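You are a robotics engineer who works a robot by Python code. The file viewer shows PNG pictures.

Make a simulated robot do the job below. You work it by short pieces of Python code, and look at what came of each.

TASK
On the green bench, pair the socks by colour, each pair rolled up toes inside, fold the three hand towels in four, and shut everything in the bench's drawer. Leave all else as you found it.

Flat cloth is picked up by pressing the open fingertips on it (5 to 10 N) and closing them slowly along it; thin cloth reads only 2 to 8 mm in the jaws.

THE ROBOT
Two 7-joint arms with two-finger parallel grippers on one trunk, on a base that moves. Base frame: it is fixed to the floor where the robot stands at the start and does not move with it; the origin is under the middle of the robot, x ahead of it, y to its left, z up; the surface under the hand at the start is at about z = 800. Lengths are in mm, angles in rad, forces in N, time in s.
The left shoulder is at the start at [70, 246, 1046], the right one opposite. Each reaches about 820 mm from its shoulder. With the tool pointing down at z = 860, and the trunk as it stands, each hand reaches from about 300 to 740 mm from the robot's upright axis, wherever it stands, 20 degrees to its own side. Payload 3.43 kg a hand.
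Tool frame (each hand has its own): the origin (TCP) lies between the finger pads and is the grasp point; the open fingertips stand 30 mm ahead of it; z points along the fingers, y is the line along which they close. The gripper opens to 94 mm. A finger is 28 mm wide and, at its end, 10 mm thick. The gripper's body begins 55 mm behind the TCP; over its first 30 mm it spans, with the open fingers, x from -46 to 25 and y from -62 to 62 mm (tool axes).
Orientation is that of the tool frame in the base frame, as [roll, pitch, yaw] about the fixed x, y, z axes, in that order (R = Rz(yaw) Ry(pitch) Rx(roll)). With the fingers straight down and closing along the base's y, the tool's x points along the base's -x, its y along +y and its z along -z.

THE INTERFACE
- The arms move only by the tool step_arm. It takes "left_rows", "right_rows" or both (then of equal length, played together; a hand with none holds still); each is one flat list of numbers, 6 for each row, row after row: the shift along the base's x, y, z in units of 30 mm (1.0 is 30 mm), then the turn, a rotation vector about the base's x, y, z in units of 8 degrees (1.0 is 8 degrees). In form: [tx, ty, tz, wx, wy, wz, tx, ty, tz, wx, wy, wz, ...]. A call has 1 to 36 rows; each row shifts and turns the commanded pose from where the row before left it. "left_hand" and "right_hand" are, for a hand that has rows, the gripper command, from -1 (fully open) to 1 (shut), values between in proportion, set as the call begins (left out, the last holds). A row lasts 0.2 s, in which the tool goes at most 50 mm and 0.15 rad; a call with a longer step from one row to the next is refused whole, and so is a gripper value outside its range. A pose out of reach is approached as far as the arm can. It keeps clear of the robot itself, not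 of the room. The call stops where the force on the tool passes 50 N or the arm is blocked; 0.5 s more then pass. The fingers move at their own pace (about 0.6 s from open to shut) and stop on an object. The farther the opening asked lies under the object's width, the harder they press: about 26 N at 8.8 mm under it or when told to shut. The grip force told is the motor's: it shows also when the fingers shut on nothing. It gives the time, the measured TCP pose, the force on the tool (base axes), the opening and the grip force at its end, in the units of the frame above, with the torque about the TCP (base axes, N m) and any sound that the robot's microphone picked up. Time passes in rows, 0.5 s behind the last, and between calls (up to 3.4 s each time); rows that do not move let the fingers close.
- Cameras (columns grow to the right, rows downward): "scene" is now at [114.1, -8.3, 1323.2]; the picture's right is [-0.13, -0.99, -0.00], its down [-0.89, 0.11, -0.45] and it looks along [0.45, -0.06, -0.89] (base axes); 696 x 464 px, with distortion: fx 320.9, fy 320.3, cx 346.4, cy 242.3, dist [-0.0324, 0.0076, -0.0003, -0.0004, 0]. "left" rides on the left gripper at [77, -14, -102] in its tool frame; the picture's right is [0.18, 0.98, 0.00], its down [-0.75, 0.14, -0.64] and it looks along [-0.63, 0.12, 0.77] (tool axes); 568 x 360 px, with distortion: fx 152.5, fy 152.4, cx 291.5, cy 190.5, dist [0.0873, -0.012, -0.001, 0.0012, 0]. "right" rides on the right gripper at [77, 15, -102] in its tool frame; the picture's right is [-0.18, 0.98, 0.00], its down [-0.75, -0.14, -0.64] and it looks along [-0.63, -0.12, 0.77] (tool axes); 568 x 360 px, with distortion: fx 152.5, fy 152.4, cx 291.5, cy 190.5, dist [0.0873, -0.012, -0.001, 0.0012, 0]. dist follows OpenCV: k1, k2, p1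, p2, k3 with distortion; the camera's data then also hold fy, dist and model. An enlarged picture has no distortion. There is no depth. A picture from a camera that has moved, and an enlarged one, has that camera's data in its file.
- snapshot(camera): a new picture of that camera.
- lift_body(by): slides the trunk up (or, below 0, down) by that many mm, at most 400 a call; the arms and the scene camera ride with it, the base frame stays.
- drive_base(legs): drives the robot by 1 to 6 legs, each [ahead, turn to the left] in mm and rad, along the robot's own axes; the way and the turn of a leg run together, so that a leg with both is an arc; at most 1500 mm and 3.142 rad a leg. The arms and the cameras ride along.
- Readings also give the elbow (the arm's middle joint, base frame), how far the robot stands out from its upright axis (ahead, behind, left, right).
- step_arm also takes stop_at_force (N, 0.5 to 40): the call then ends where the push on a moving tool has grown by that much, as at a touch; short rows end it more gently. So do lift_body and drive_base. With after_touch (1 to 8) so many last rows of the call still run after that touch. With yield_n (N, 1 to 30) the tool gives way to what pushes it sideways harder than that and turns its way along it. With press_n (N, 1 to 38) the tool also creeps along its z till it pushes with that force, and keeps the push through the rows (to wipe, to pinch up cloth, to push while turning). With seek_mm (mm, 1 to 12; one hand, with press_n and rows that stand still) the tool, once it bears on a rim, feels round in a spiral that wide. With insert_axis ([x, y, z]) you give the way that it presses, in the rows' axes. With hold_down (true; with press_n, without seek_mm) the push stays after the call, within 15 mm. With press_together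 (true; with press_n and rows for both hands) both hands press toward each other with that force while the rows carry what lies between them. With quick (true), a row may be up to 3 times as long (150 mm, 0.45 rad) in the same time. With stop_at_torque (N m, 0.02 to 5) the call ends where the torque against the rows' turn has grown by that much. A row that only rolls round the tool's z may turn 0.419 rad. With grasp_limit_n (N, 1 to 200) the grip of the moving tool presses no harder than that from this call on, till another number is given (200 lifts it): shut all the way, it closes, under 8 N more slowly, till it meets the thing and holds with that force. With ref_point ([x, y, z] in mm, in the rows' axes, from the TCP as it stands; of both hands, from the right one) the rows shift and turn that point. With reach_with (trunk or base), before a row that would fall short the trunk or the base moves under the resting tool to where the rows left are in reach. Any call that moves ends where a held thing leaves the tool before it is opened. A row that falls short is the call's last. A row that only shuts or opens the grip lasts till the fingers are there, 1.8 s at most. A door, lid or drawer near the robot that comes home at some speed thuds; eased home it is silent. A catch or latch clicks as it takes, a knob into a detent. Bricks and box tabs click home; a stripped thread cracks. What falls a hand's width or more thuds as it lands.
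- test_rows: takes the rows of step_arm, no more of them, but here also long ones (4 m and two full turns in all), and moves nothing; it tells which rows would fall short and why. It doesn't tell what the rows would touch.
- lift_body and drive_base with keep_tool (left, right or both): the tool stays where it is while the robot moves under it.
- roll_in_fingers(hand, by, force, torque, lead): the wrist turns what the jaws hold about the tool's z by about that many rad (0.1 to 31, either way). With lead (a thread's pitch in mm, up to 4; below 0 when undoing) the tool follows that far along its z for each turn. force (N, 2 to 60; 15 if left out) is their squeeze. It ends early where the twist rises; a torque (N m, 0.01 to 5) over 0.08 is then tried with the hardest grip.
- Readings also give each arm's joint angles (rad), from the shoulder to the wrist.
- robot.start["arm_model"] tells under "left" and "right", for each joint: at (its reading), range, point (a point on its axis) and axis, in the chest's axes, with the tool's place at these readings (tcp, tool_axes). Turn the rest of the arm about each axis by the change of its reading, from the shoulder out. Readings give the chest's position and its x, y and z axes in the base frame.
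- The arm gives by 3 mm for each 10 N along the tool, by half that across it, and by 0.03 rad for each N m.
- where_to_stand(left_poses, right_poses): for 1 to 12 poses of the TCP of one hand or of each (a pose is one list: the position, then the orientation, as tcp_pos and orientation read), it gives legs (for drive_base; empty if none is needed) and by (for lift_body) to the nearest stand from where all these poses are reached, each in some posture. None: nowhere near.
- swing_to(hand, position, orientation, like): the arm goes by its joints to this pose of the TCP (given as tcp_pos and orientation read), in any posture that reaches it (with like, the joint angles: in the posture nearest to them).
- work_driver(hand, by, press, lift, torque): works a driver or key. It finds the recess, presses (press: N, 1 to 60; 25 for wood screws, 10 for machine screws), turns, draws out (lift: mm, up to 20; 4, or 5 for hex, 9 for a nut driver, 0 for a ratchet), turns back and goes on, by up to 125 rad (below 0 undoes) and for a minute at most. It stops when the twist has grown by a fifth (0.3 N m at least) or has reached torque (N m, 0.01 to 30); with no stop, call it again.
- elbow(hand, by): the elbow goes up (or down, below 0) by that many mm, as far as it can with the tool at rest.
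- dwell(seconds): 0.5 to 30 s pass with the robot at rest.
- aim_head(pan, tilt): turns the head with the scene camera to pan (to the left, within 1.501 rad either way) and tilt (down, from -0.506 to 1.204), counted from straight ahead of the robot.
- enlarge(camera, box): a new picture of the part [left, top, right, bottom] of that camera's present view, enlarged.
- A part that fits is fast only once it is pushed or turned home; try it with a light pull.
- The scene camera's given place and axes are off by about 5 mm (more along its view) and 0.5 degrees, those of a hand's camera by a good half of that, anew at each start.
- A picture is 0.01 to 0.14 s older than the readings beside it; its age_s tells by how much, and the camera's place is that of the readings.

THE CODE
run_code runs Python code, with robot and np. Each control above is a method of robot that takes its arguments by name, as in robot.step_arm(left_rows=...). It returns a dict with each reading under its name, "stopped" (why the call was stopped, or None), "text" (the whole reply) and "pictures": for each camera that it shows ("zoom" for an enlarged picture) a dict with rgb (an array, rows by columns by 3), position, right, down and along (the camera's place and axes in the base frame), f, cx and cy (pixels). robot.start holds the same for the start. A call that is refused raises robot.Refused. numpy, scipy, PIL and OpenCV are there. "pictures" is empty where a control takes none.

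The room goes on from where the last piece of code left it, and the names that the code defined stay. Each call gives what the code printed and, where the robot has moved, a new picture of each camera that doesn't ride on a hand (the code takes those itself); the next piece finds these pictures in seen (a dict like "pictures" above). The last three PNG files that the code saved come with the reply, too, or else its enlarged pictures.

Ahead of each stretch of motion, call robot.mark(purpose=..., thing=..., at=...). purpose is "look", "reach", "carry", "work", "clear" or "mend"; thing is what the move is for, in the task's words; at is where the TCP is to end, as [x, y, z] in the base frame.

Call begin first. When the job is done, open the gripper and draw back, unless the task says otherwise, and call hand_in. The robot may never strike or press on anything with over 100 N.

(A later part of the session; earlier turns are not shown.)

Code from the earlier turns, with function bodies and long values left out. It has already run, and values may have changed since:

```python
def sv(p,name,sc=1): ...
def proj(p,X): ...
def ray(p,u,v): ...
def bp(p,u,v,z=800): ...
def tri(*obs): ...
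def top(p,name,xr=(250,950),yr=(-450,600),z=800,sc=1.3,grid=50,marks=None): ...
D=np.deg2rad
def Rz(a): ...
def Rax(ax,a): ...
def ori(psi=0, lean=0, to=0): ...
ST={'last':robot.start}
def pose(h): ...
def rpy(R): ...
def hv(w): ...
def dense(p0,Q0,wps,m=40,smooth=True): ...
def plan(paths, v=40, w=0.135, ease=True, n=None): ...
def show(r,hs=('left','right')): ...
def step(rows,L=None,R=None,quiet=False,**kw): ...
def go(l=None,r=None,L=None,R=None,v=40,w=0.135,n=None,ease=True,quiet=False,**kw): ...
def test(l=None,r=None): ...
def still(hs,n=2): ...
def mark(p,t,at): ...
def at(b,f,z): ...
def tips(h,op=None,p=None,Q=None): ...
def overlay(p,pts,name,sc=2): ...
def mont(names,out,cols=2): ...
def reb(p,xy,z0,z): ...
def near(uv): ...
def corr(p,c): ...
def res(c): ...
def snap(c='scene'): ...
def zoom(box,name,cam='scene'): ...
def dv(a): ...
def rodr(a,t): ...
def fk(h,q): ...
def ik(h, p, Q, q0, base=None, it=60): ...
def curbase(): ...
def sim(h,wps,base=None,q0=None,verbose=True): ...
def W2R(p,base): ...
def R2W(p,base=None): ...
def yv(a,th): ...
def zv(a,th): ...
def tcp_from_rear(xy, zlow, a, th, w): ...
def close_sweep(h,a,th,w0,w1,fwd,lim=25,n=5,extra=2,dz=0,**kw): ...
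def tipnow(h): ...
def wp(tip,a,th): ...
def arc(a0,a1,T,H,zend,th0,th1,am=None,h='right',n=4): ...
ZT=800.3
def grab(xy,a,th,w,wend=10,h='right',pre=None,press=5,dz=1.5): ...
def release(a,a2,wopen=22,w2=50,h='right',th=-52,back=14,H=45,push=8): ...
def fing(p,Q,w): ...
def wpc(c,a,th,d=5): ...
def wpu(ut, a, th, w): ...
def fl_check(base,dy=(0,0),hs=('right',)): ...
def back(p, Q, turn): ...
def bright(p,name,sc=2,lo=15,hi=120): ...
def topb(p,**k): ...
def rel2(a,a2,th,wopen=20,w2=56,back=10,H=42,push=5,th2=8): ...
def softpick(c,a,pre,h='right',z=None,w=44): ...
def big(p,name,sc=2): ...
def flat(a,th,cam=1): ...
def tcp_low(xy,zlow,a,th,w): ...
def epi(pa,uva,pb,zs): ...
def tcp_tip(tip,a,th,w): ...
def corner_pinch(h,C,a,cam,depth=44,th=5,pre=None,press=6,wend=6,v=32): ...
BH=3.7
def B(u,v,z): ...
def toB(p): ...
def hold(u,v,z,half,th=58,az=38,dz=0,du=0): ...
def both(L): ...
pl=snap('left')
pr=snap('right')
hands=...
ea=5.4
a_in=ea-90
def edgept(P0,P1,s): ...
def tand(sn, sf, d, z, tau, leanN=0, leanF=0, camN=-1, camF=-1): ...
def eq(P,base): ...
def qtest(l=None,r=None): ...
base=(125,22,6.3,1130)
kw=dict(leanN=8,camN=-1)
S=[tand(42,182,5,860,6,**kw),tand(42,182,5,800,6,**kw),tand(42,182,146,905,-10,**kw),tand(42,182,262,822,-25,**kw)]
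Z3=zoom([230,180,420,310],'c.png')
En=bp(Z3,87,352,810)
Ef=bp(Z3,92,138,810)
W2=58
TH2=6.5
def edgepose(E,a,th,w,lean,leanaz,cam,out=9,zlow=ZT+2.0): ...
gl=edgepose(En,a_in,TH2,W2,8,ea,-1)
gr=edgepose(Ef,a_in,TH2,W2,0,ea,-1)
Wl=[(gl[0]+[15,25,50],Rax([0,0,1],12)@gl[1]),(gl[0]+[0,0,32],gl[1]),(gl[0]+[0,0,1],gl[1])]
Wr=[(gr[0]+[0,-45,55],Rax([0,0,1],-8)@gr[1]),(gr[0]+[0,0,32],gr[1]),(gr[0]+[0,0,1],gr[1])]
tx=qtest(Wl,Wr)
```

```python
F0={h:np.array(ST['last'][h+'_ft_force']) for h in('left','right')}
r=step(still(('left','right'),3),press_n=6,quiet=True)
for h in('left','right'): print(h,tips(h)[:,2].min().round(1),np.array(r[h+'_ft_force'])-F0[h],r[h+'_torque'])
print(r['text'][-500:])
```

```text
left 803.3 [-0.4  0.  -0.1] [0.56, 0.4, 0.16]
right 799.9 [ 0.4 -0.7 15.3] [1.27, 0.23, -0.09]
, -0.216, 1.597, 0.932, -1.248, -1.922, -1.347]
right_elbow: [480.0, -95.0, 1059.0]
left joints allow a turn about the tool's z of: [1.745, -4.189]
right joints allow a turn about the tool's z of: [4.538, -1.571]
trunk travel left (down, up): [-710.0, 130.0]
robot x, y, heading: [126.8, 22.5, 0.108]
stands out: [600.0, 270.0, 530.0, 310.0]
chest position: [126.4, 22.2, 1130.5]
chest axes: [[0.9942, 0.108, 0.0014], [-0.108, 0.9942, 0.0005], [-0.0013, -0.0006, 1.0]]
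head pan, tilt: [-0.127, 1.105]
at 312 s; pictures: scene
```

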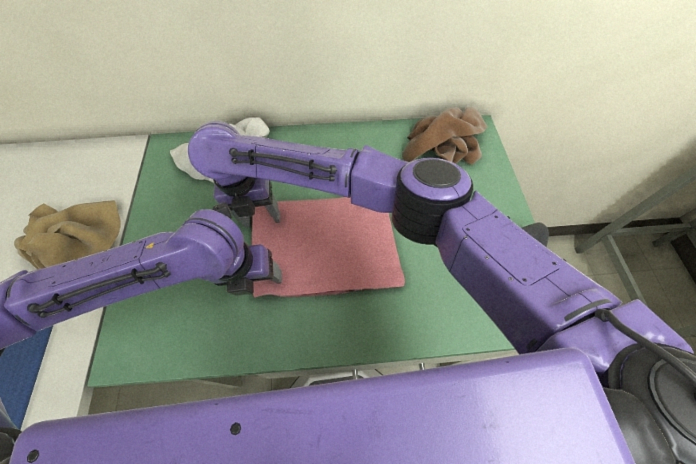

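```python
rows={'left':np.array([[0,0,-4.5/30,0,0,0],[0]*6]),'right':np.array([[0,0,2/30,0,0,0],[0]*6])}
r=step(rows,quiet=True)
dF={h:np.array(r[h+'_ft_force'])-F0[h] for h in('left','right')}
for h in('left','right'): print(h,tips(h)[:,2].min().round(1),dF[h],r[h+'_torque'])
def sweep2(a,th,w0,w1,f=0.8,dz=0.5,n=3,extra=3,lim=25,hs=('left','right')):
    rw=np.zeros((n+extra,6)); d=dv(a)*(w0-w1)/2*f-[0,0,(w0-w1)/2*np.sin(D(th))-dz]
    rw[:n,:3]=d/n/30
    return step({h:rw for h in hs},**{h[0].upper():0 for h in hs},grasp_limit_n=lim)
if all(3<dF[h][2]<14 for h in dF):
    r=sweep2(a_in,TH2,W2,12)
    a=zoom([235,115,355,205],'a.png','left'); b=zoom([235,115,355,205],'b.png','right')
```

```text
left 799.7 [ 0.8 -0.7  1. ] [0.47, 0.48, 0.15]
right 799.9 [ 0.8 -0.1 11.8] [1.21, 0.21, -0.1]
at 313 s; pictures: scene
```

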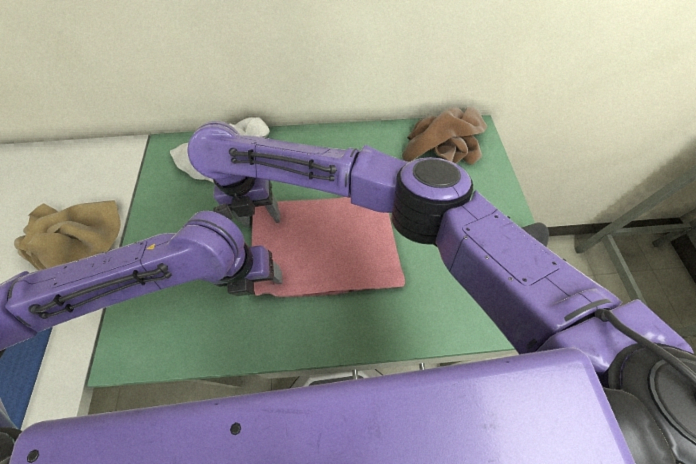

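```python
rw=np.zeros((6,6)); d=dv(a_in)*(W2-12)/2*0.8-[0,0,(W2-12)/2*np.sin(D(TH2))-0.5]; rw[:3,:3]=d/3/30
rl=rw.copy(); rl[0,2]-=2.2/30; rr=rw.copy(); rr[0,2]+=1/30
r=step({'left':rl,'right':rr},L=0,R=0,grasp_limit_n=25)
a=zoom([235,115,355,205],'a.png','left'); b=zoom([235,115,355,205],'b.png','right')
```

```text
t=314.7 stop=None
 l p=[466.4, 165.3, 834.9] o=[3.035, -0.141, 0.091] F=[1.0, 6.2, 17.5] op=12.0 g=24.4 q=[0.97, 0.871, 1.763, 2.323, -1.588, -1.808, -1.197]
 r p=[608.2, 178.9, 834.1] o=[3.035, -0.005, 0.096] F=[1.0, 2.7, 8.6] op=7.8 g=25.8 q=[1.316, -0.141, 1.581, 1.031, -1.232, -1.92, -1.323]
  > left joints allow a turn about the tool's z of: [1.745, -4.189] | right joints allow a turn about the tool's z of: [4.712, -1.745]
at 315 s; pictures: scene, a.png, b.png
```

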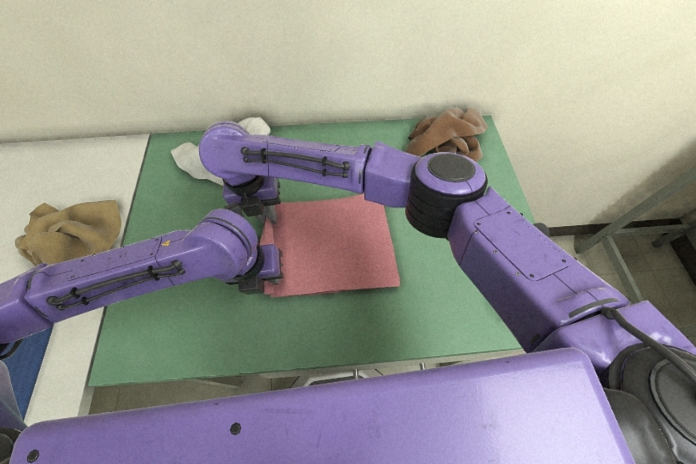

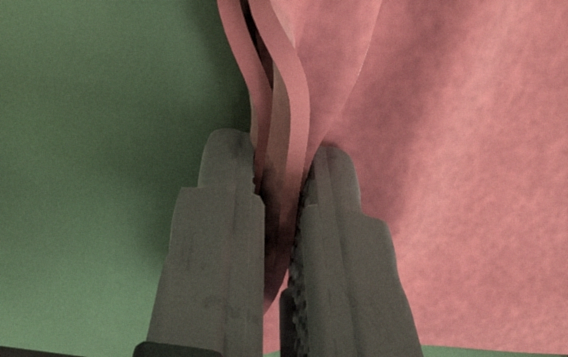

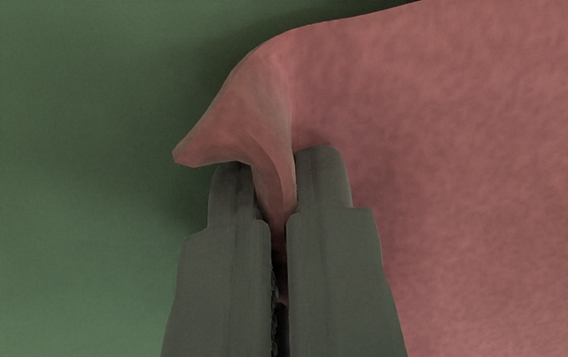

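```python
Z3=zoom([230,180,420,310],'c.png'); hands()
```

```text
at 315 s; pictures: c.png, h.png
```

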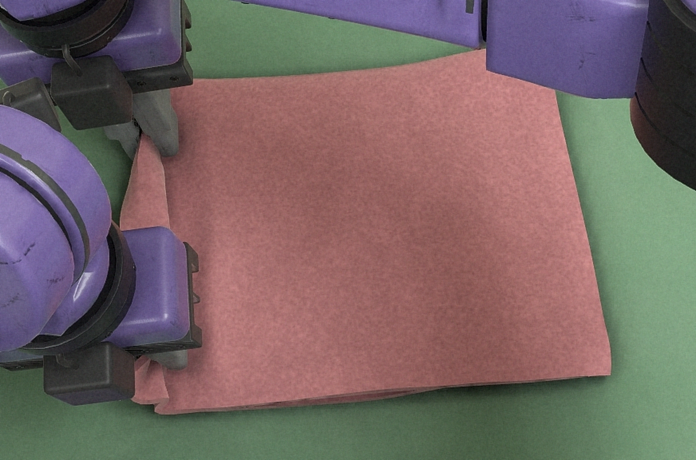

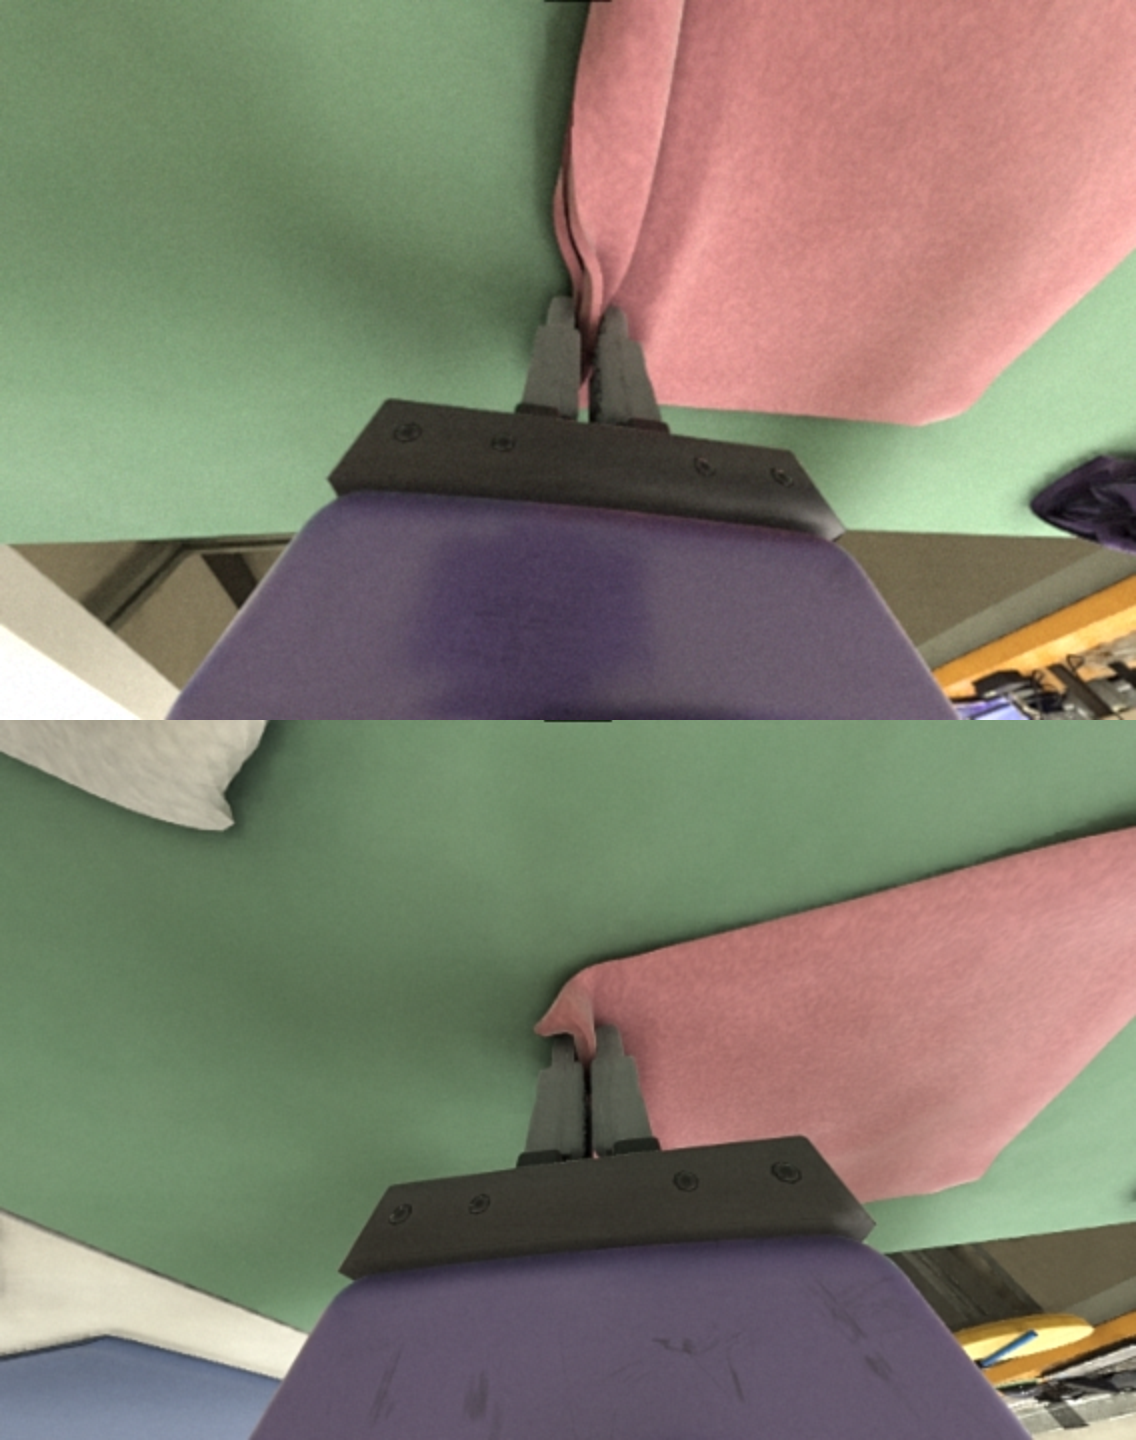

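```python
Rn=bp(Z3,602,325,808); Rf=bp(Z3,558,110,808); print(Rn,Rf)
T0={h:tipnow(h) for h in('left','right')}
e=dv(a_in)
dist={'left':(Rn-T0['left'])@e,'right':(Rf-T0['right'])@e}; print(T0,dist)
def foldpose(h,s,z,tau,lean):
    t=T0[h]+e*s; t[2]=z
    Q=Rax(np.cross([0,0,-1.],dv(ea)),lean)@flat(a_in,tau,-1)
    return (t-30*Q[:,2],Q)
def foldpath(h,lean):
    S=dist[h]-48
    return [foldpose(h,f*S,z,tau,lean) for f,z,tau in[(0.05,835,2),(0.3,868,-7),(0.62,873,-17),(0.9,852,-25),(1,832,-25)]]
Wl=foldpath('left',8); Wr=foldpath('right',0)
tx=qtest(Wl,Wr); print(tx)
if tx.startswith('every'):
    mark('work','pink towel',Wr[-1][0])
    r=go(l=Wl,r=Wr,v=22)
    Z3=zoom([270,180,430,310],'c.png'); hands()
```

```text
[479.24119774 -87.43633737 808.        ] [623.1871735 -73.7835516 808.       ]
{'left': array([470.86477064, 162.50243074, 805.36630011]), 'right': array([608.65439671, 175.7372649 , 804.27064147])} {'left': np.float64(249.61782243562354), 'right': np.float64(249.7810893961984)}
every row is in reach
t=317.8 stop=None
 l p=[488.2, -54.4, 854.1] o=[-2.714, -0.136, 0.096] F=[1.2, -3.5, 5.1] op=11.6 g=22.7 q=[1.403, -0.284, 1.395, 1.379, -0.908, -2.358, -0.56]
 r p=[631.0, -42.4, 853.0] o=[-2.71, 0.002, 0.096] F=[-0.6, -6.8, -3.6] op=7.3 g=26.4 q=[1.0, 0.822, 1.965, 1.791, -1.227, -1.52, -1.836]
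  > left joints allow a turn about the tool's z of: [2.618, -1.92] | right joints allow a turn about the tool's z of: [6.283, -1.222]
at 318 s; pictures: scene, c.png, h.png
```

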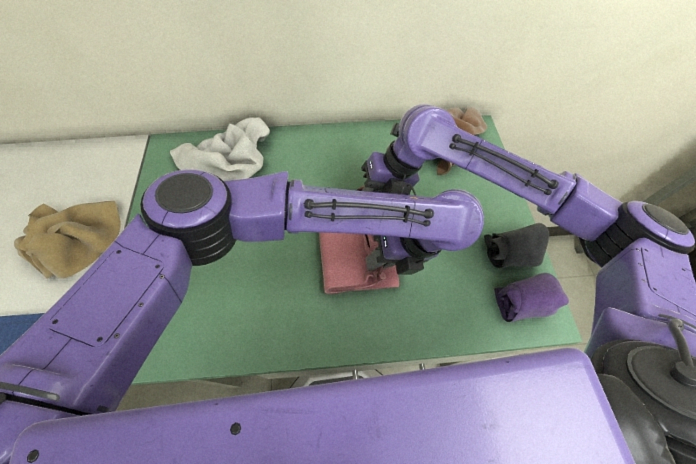

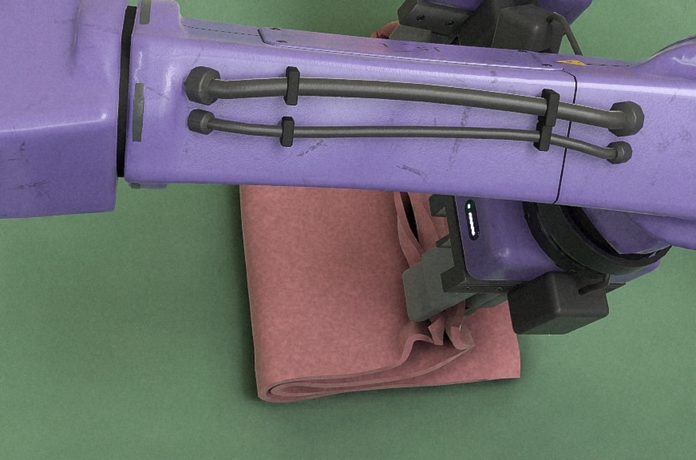

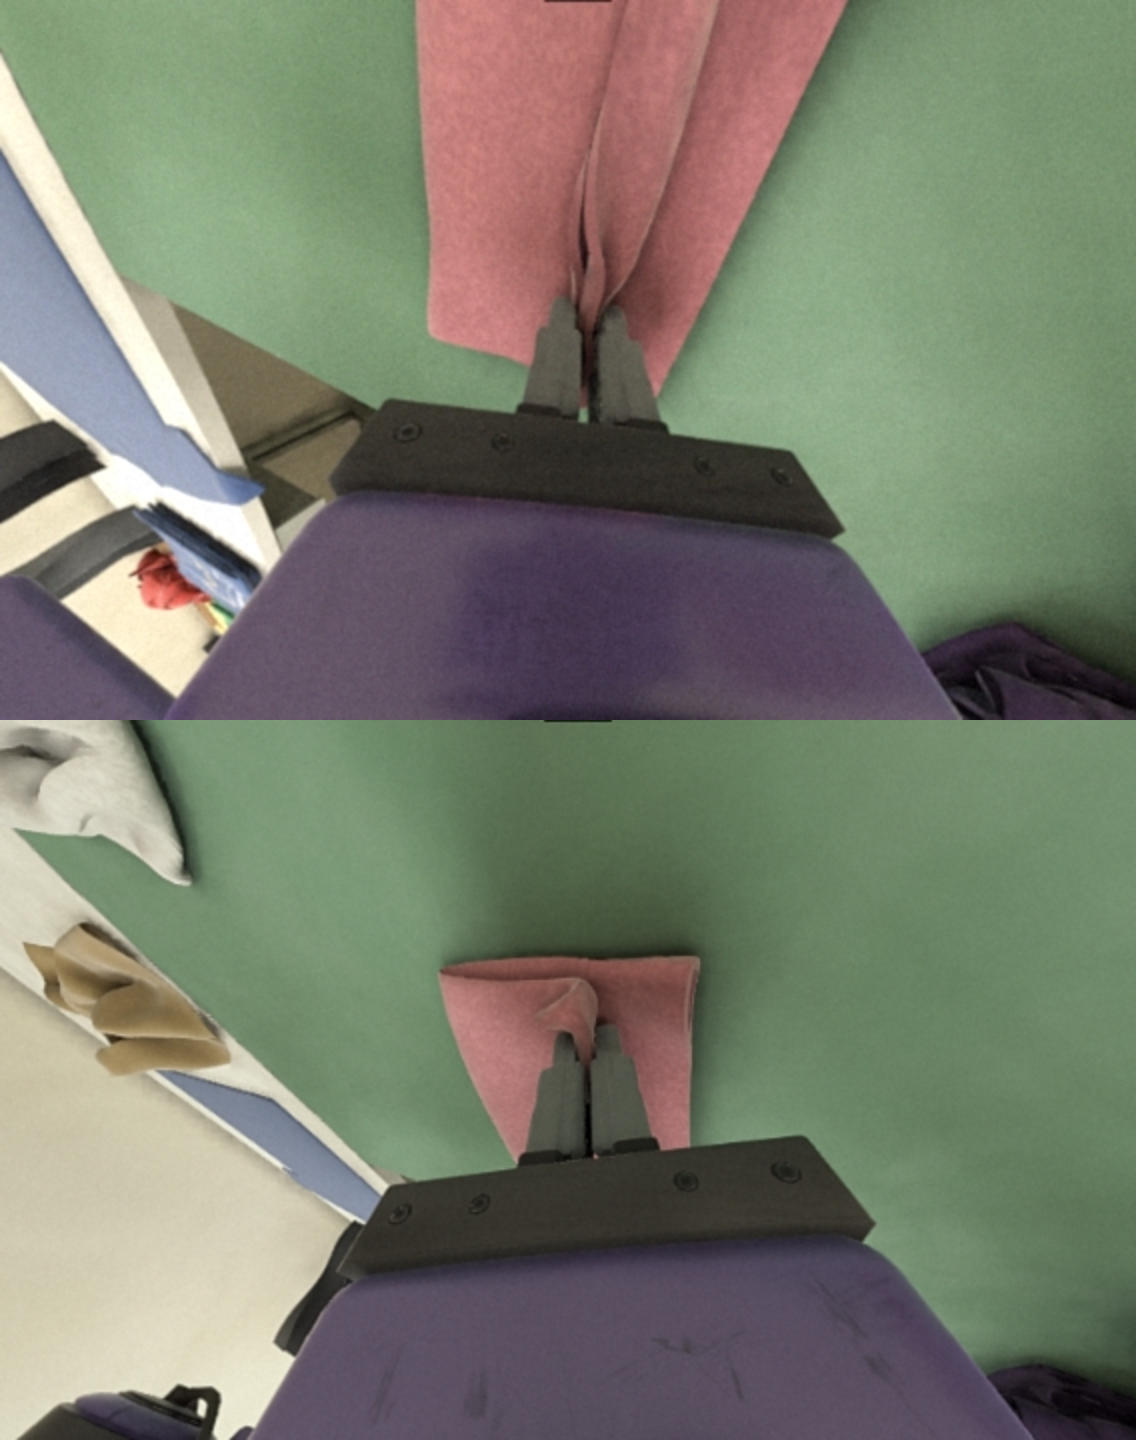

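```python
print(bp(Z3,248,300,815),bp(Z3,520,372,808),tipnow('left'),tipnow('right'))
S={h:dist[h]-48 for h in dist}
W1l=[foldpose('left',S['left']+3,828,-22,8)];W1r=[foldpose('right',S['right']+3,827,-22,0)]
W2l=[foldpose('left',S['left']+38,830,-12,8),foldpose('left',S['left']+52,862,-4,8)];W2r=[foldpose('right',S['right']+38,830,-12,0),foldpose('right',S['right']+52,862,-4,0)]
tx=qtest(W1l+W2l,W1r+W2r); print(tx)
if tx.startswith('every'):
    mark('clear','pink towel',W2r[-1][0])
    r=go(l=W1l,r=W1r,L=40,R=40,n=3,quiet=True)
    r=go(l=W2l,r=W2r,v=16)
    Z3=zoom([270,180,430,310],'c.png'); hands()
```

```text
[495.71669432  60.05382987 815.        ] [452.85851313 -89.81817917 808.        ] [490.69173864 -41.66206698 827.05307225] [629.74284691 -29.91346943 825.75103451]
every row is in reach
t=320.5 stop=None
 l p=[491.0, -92.8, 892.1] o=[-3.077, -0.138, 0.094] F=[1.7, -4.4, 4.7] op=40.5 g=0.1 q=[1.306, -0.168, 1.62, 1.562, -1.21, -2.164, -0.7]
 r p=[632.9, -79.5, 891.8] o=[-3.074, -0.002, 0.091] F=[0.3, -7.1, -3.7] op=40.3 g=0.1 q=[1.239, 0.796, 1.824, 1.826, -1.133, -1.925, -1.508]
  > left joints allow a turn about the tool's z of: [2.443, -4.014] | right joints allow a turn about the tool's z of: [4.712, -1.571]
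at 320 s; pictures: scene, c.png, h.png
```

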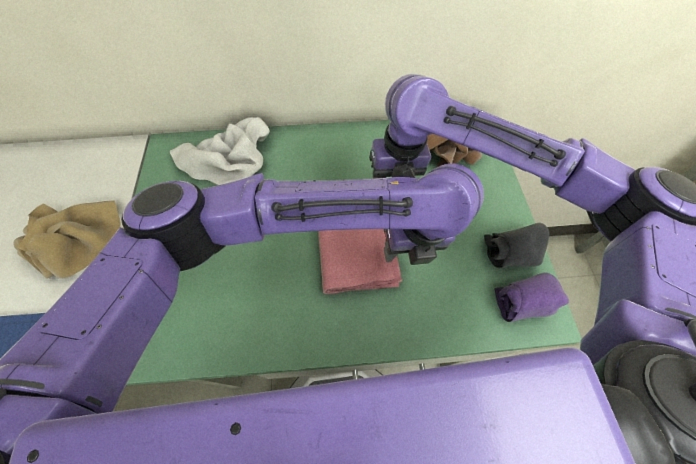

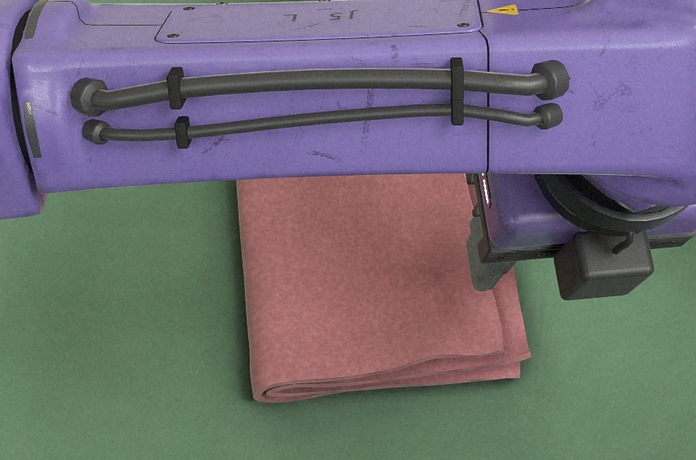

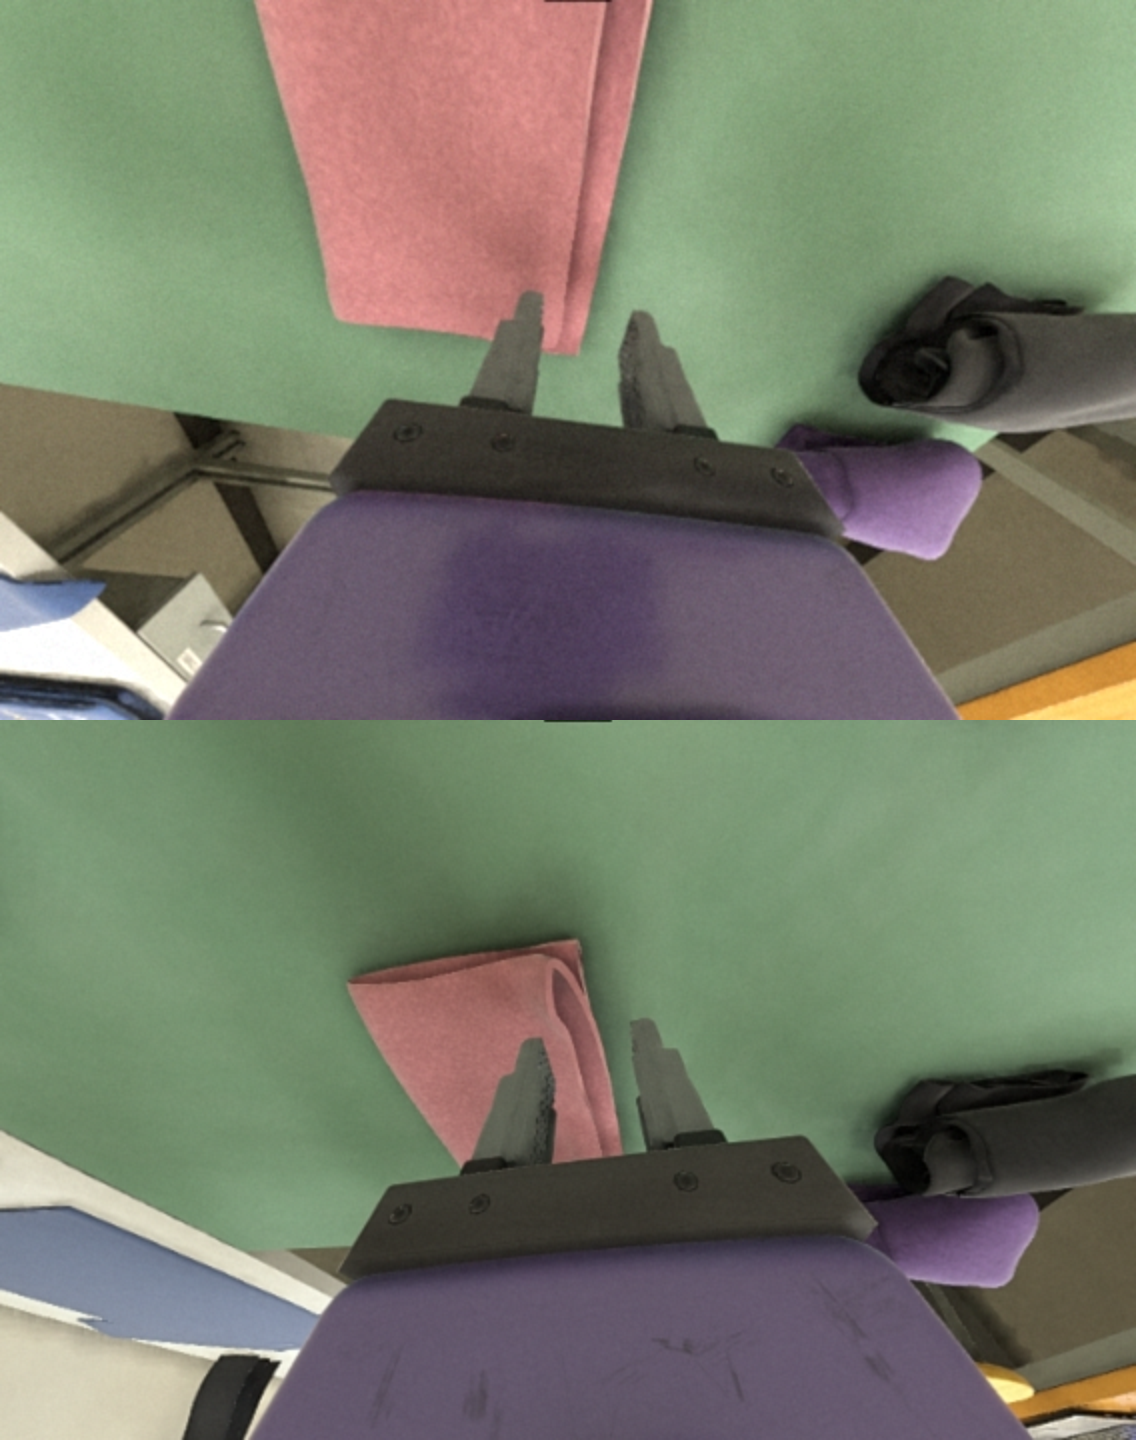

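```python
sn=bp(Z3,254,395,812); sm=bp(Z3,237,185,813); sf=bp(pr,174,131,812); print(sn,sm,sf, tri((Z3,255,398),(pl,168,159.5)))
print(bp(pr,289,110,815),bp(Z3,528,357,812))
d=zoom([310,255,410,305],'a.png')
print(curbase())
```

```text
[441.08487064  56.00705455 812.        ] [570.41954545  67.22295983 813.        ] [657.16295941  63.26203532 812.        ] (array([437.90675288,  55.52244315, 817.33381814]), [0.4516883759424272, 0.4516883759423891])
[672.21899575 -75.54990225 815.        ] [459.89943062 -94.490795   812.        ]
(128.0, 22.5, np.float64(6.18794418741289), 1130.4)
at 320 s; pictures: a.png
```

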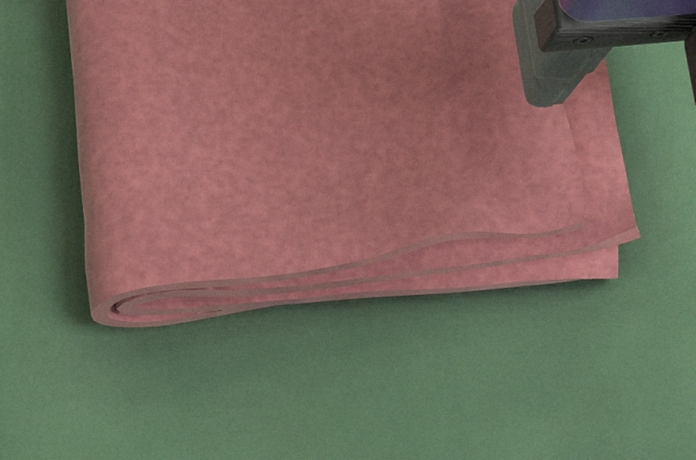

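```python
Sp=np.array([548,65,0.]); THS=32; WS=50
gl=edgepose(Sp,a_in,THS,WS,0,ea,-1,out=5,zlow=ZT+1.0)
Wl=[(np.array([510,20,905.]),flat(a_in,12,-1)),(gl[0]+[0,14,42],gl[1]),(gl[0]+[0,6,12],gl[1]),(gl[0],gl[1])]
pR=pose('right')
Wr=[(np.array([628,-125,915.]),flat(a_in,-8,-1)),(np.array([600,-175,945.]),flat(a_in,-14,-1)),(np.array([585,-195,958.]),flat(a_in,-17,-1)),(np.array([580,-200,962.]),flat(a_in,-18,-1))]
tx=qtest(Wl,Wr); print(tx)
if tx.startswith('every'):
    mark('reach','pink towel',gl[0])
    r=go(l=Wl,r=Wr,L=WS,v=32)
    print(tips('left')[:,2].min())
    a=zoom([215,95,375,215],'a.png','left')
```

```text
every row is in reach
t=322.7 stop=None
 l p=[548.2, 65.5, 844.8] o=[2.583, 0.003, 0.094] F=[2.4, -3.7, 4.5] op=50.5 g=0.0 q=[0.716, 0.559, 2.131, 1.939, -1.499, -1.573, -1.6]
 r p=[579.5, -199.0, 962.0] o=[-2.826, -0.002, 0.1] F=[0.0, -7.1, -3.8] op=40.3 g=0.0 q=[1.189, 1.367, 2.021, 2.101, -0.819, -1.761, -1.874]
  > left joints allow a turn about the tool's z of: [1.396, -4.538] | right joints allow a turn about the tool's z of: [4.887, -1.222]
800.6358800700712
at 323 s; pictures: scene, a.png
```

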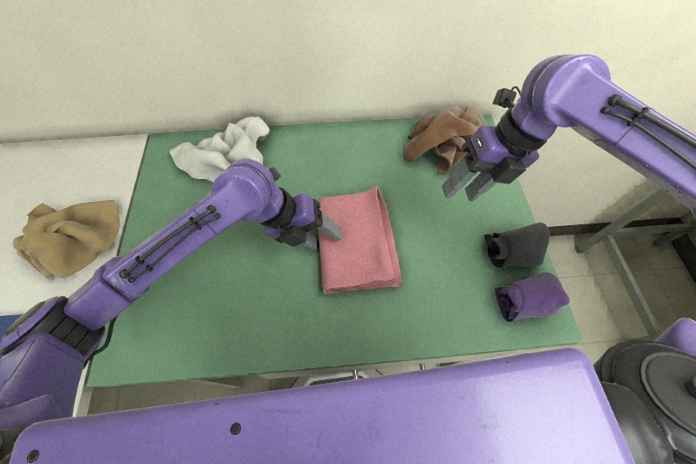

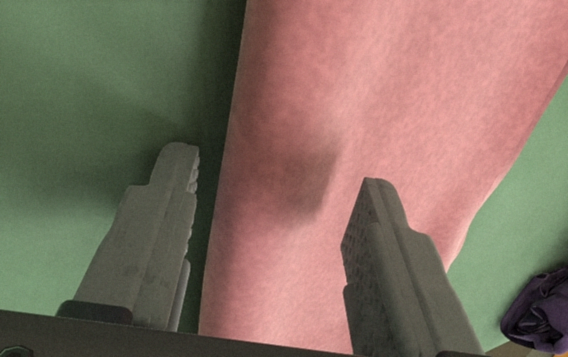

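```python
def spine_close(h,a,th,w0,w1=32,w2=16,lim=22,f1=7,f2=4):
    rw=np.zeros((2,6)); rw[:,:3]=(dv(a)*f1-[0,0,(w0-w1)/2*np.sin(D(th))+0.8])/2/30
    r=step({h:rw},**{h[0].upper():w1},grasp_limit_n=lim,quiet=True)
    print(r[h+'_opening'],tips(h)[:,2].min().round(1),r[h+'_ft_force'])
    rw=np.zeros((4,6)); rw[:2,:3]=(dv(a)*f2-[0,0,(w1-w2)/2*np.sin(D(th))])/2/30
    r=step({h:rw},**{h[0].upper():0},grasp_limit_n=lim)
    print(tips(h)[:,2].min().round(1))
    return r
r=spine_close('left',a_in,THS,WS)
a=zoom([215,95,375,215],'a.png','left')
```

```text
31.7 800.1 [1.9, -3.9, 4.9]
t=324.6 stop=None
 l p=[550.0, 55.5, 839.2] o=[2.581, -0.009, 0.098] F=[4.0, -1.2, 12.6] op=10.7 g=13.9 q=[0.717, 0.532, 2.11, 1.92, -1.538, -1.548, -1.604]
  > left joints allow a turn about the tool's z of: [1.396, -4.538]
805.5
at 325 s; pictures: scene, a.png
```

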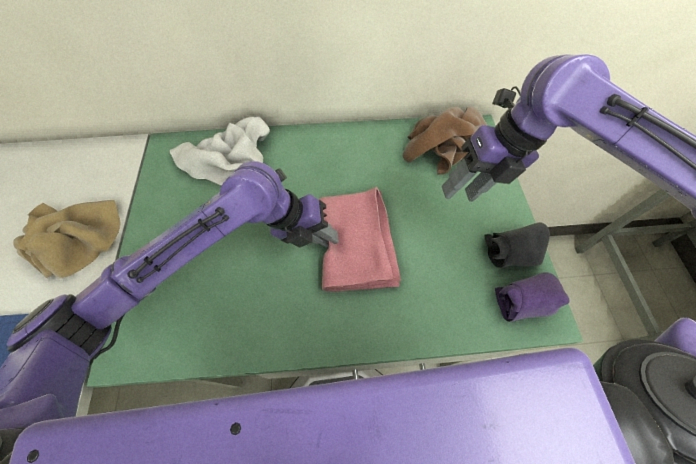

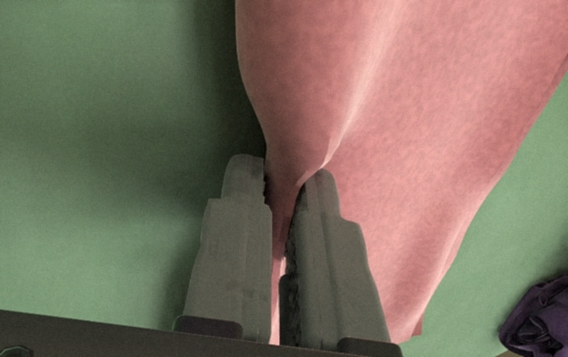

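```python
Q0=flat(a_in,THS,-1); Qe=flat(BH-90,THS,-1); pe=B(445,381,841)
Wl=[(np.array([532,95,846.]),flat(a_in-6,THS,-1)),(np.array([472,205,847.]),flat(a_in+4,THS,-1)),(np.array([432,315,846.]),flat(a_in+2,THS,-1)),(pe,Qe)]
Wl[0]=(Wl[0][0],flat(a_in+3,THS,-1))
tx=qtest(Wl); print(tx)
if tx.startswith('every'):
    mark('carry','pink towel',pe)
    r=go(l=Wl,v=30)
    p=snap('scene'); big(p,'s.png',2); a=snap('left'); big(a,'a.png',2)
```

```text
every row is in reach
t=328.0 stop=None
 l p=[418.5, 419.0, 839.0] o=[2.578, 0.005, 0.065] F=[2.4, -9.5, 9.4] op=9.7 g=25.6 q=[0.578, 1.808, 2.042, 2.079, -0.661, -1.134, -2.902]
  > left joints allow a turn about the tool's z of: [0.175, -6.109]
at 328 s; pictures: scene, s.png, a.png
```

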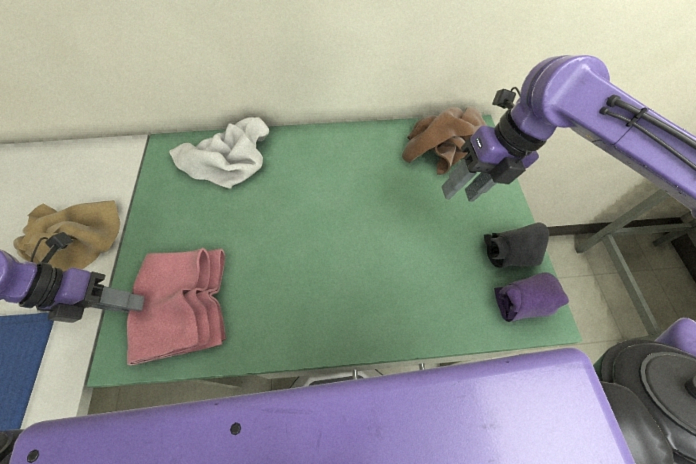

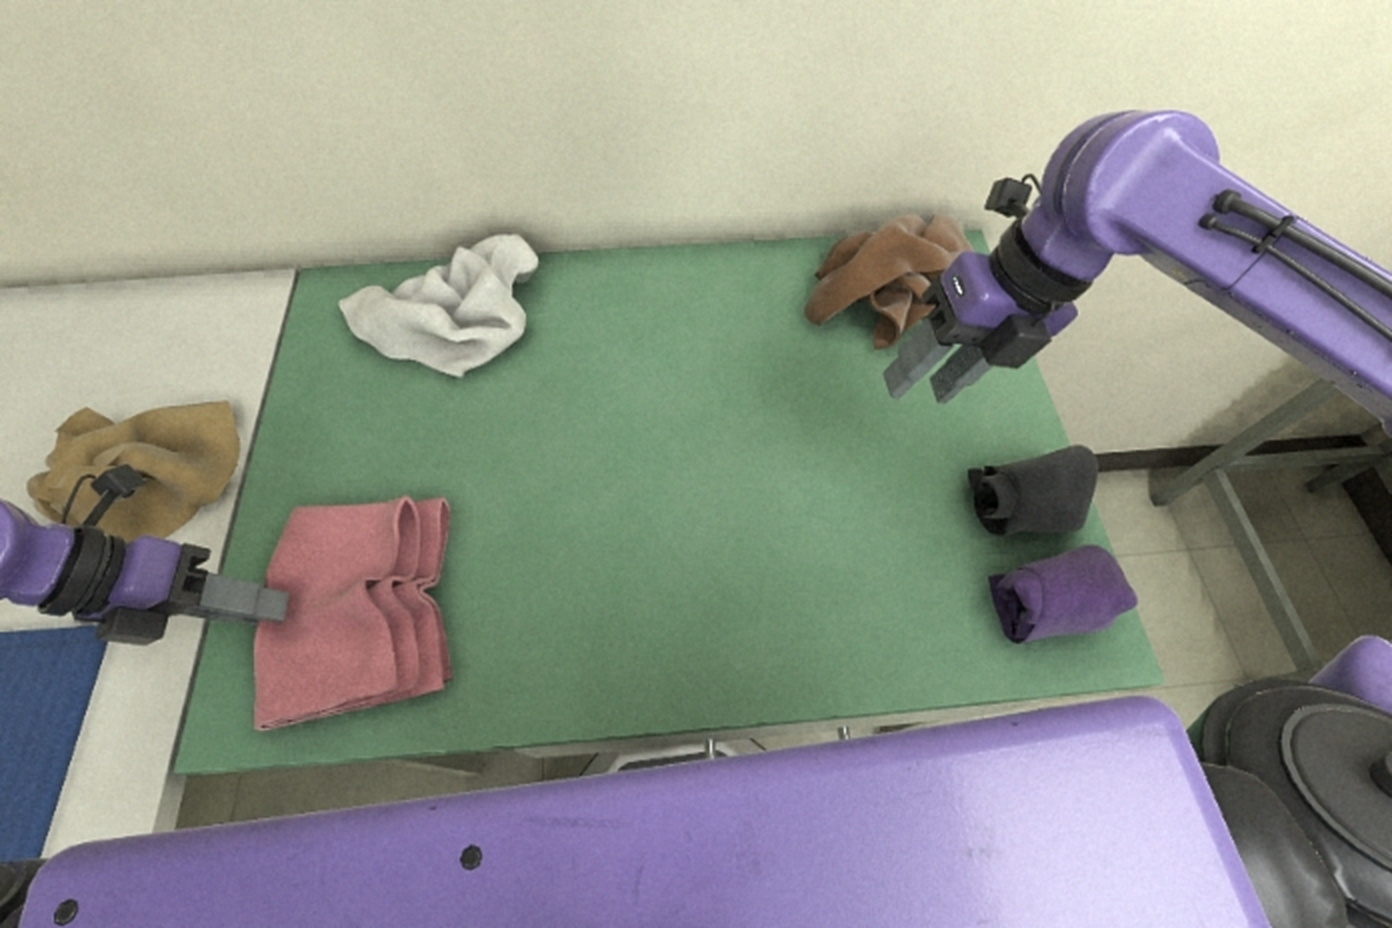

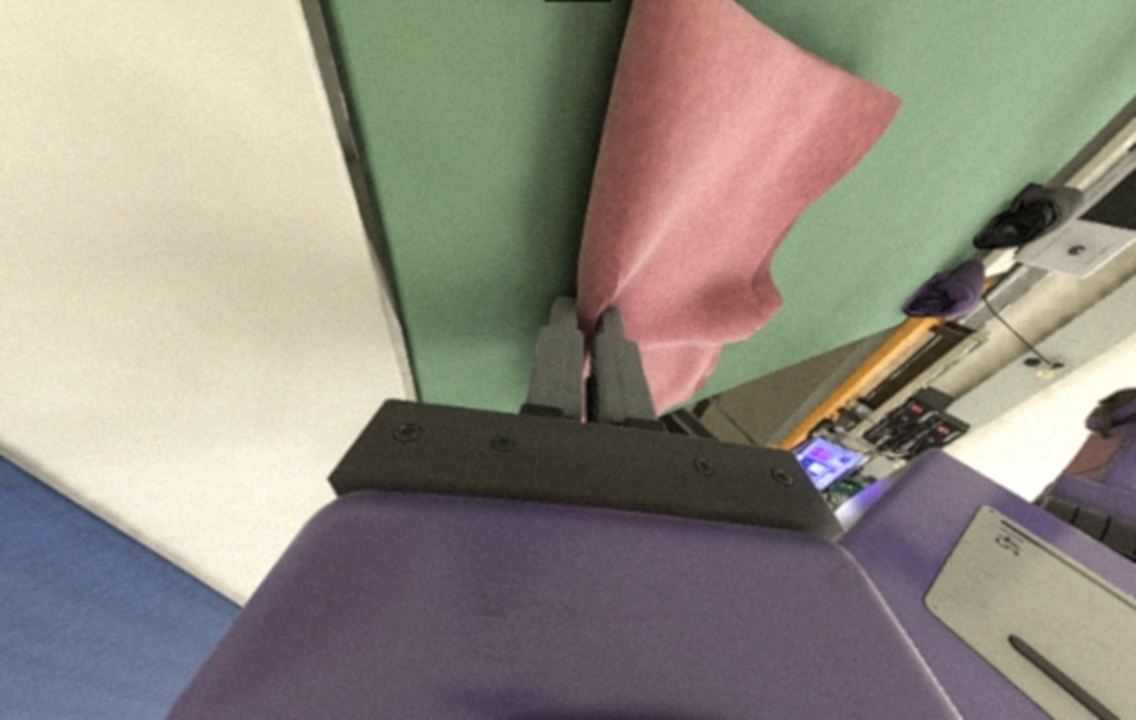

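```python
Z4=zoom([110,235,250,375],'a.png'); top(Z4,'t.png',xr=(290,580),yr=(200,470),sc=3,z=808)
```

```text
at 328 s; pictures: a.png, t.png
```

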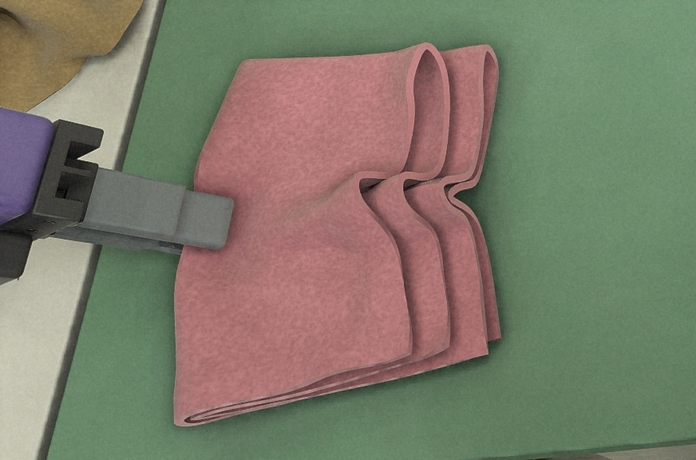

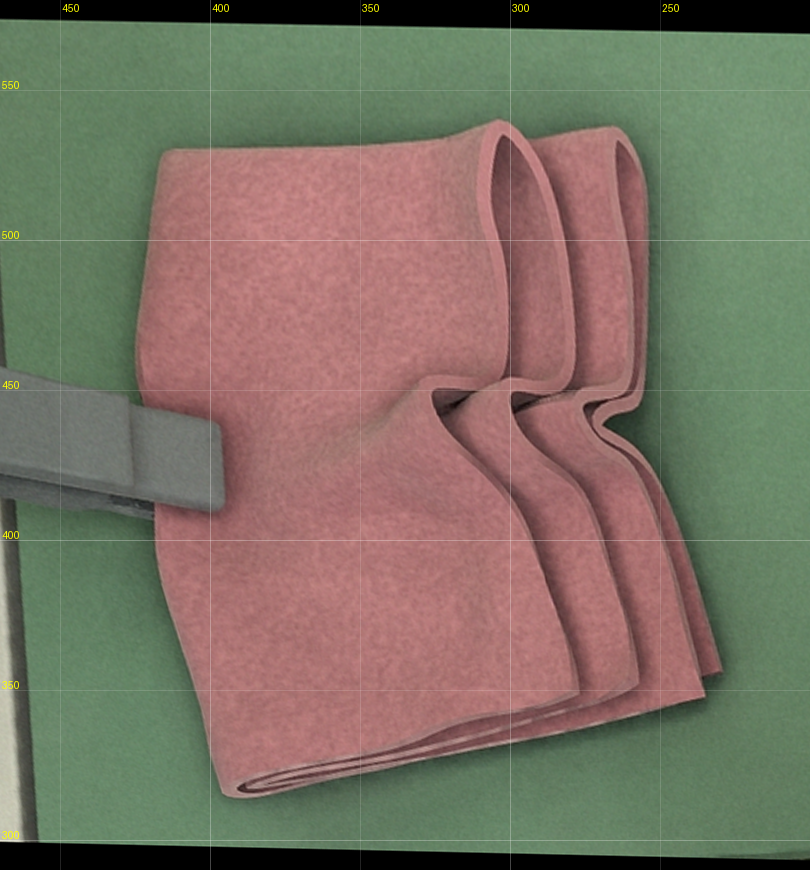

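```python
p0,Q0=pose('left')
mark('mend','pink towel',p0+22*dv(BH-90)+[0,0,4])
r=go(l=[(p0+22*dv(BH-90)+[0,0,4],Q0)],n=3)
Z4=zoom([110,235,250,375],'a.png'); top(Z4,'t.png',xr=(290,580),yr=(200,470),sc=3,z=808)
```

```text
t=329.0 stop=None
 l p=[419.3, 402.2, 842.7] o=[2.594, 0.004, 0.068] F=[2.9, 0.3, 10.1] op=8.9 g=25.9 q=[0.585, 1.805, 2.056, 2.138, -0.726, -1.112, -2.819]
  > left joints allow a turn about the tool's z of: [0.175, -6.109]
at 329 s; pictures: scene, a.png, t.png
```

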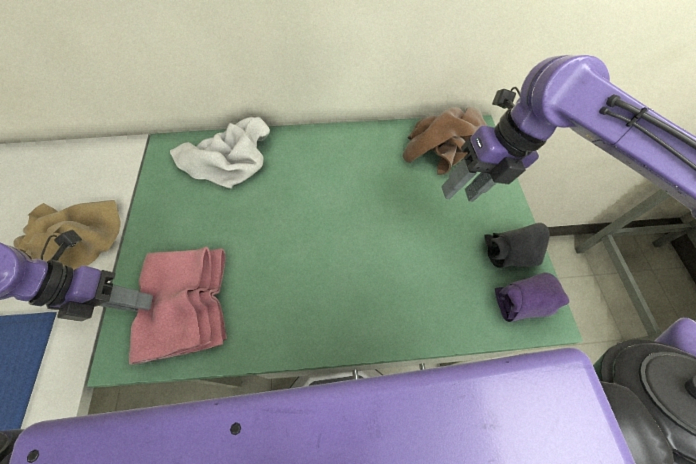

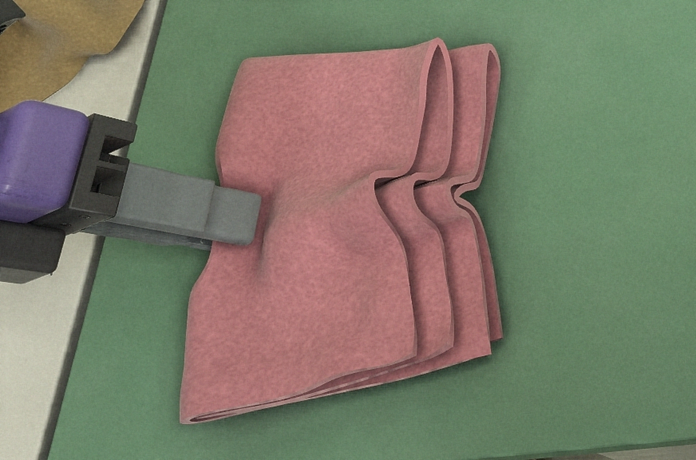

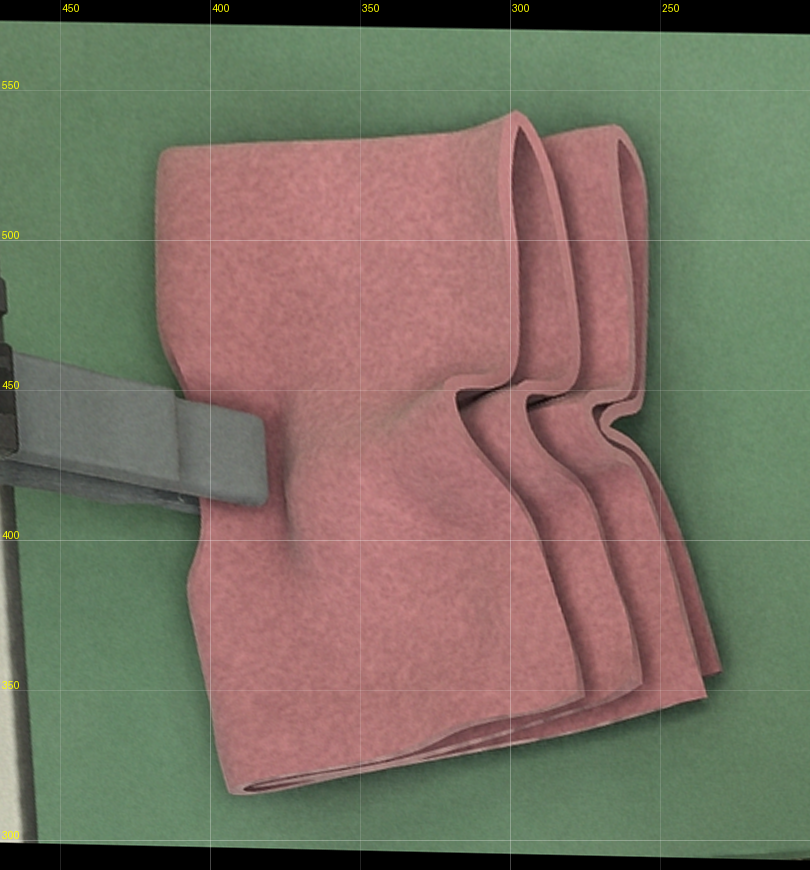

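```python
p0,Q0=pose('left')
mark('clear','pink towel',p0+[0,0,60])
r=go(l=[(p0+[0,3,8],Q0)],L=36,n=3,quiet=True)
r=go(l=[(p0+[0,14,24],Q0),(p0+[10,0,70],flat(BH-90,12,-1))],v=25)
Z4=zoom([110,235,250,375],'a.png'); top(Z4,'t.png',xr=(290,580),yr=(200,470),sc=3,z=808); a=snap('left'); big(a,'b.png',2)
```

```text
t=331.5 stop=None
 l p=[429.3, 401.9, 912.7] o=[2.93, -0.005, 0.07] F=[1.5, -4.2, 3.7] op=35.9 g=0.0 q=[0.782, 1.812, 2.183, 2.321, -0.942, -1.459, -2.25]
  > left joints allow a turn about the tool's z of: [0.698, -5.236]
at 331 s; pictures: scene, a.png, t.png, b.png
```

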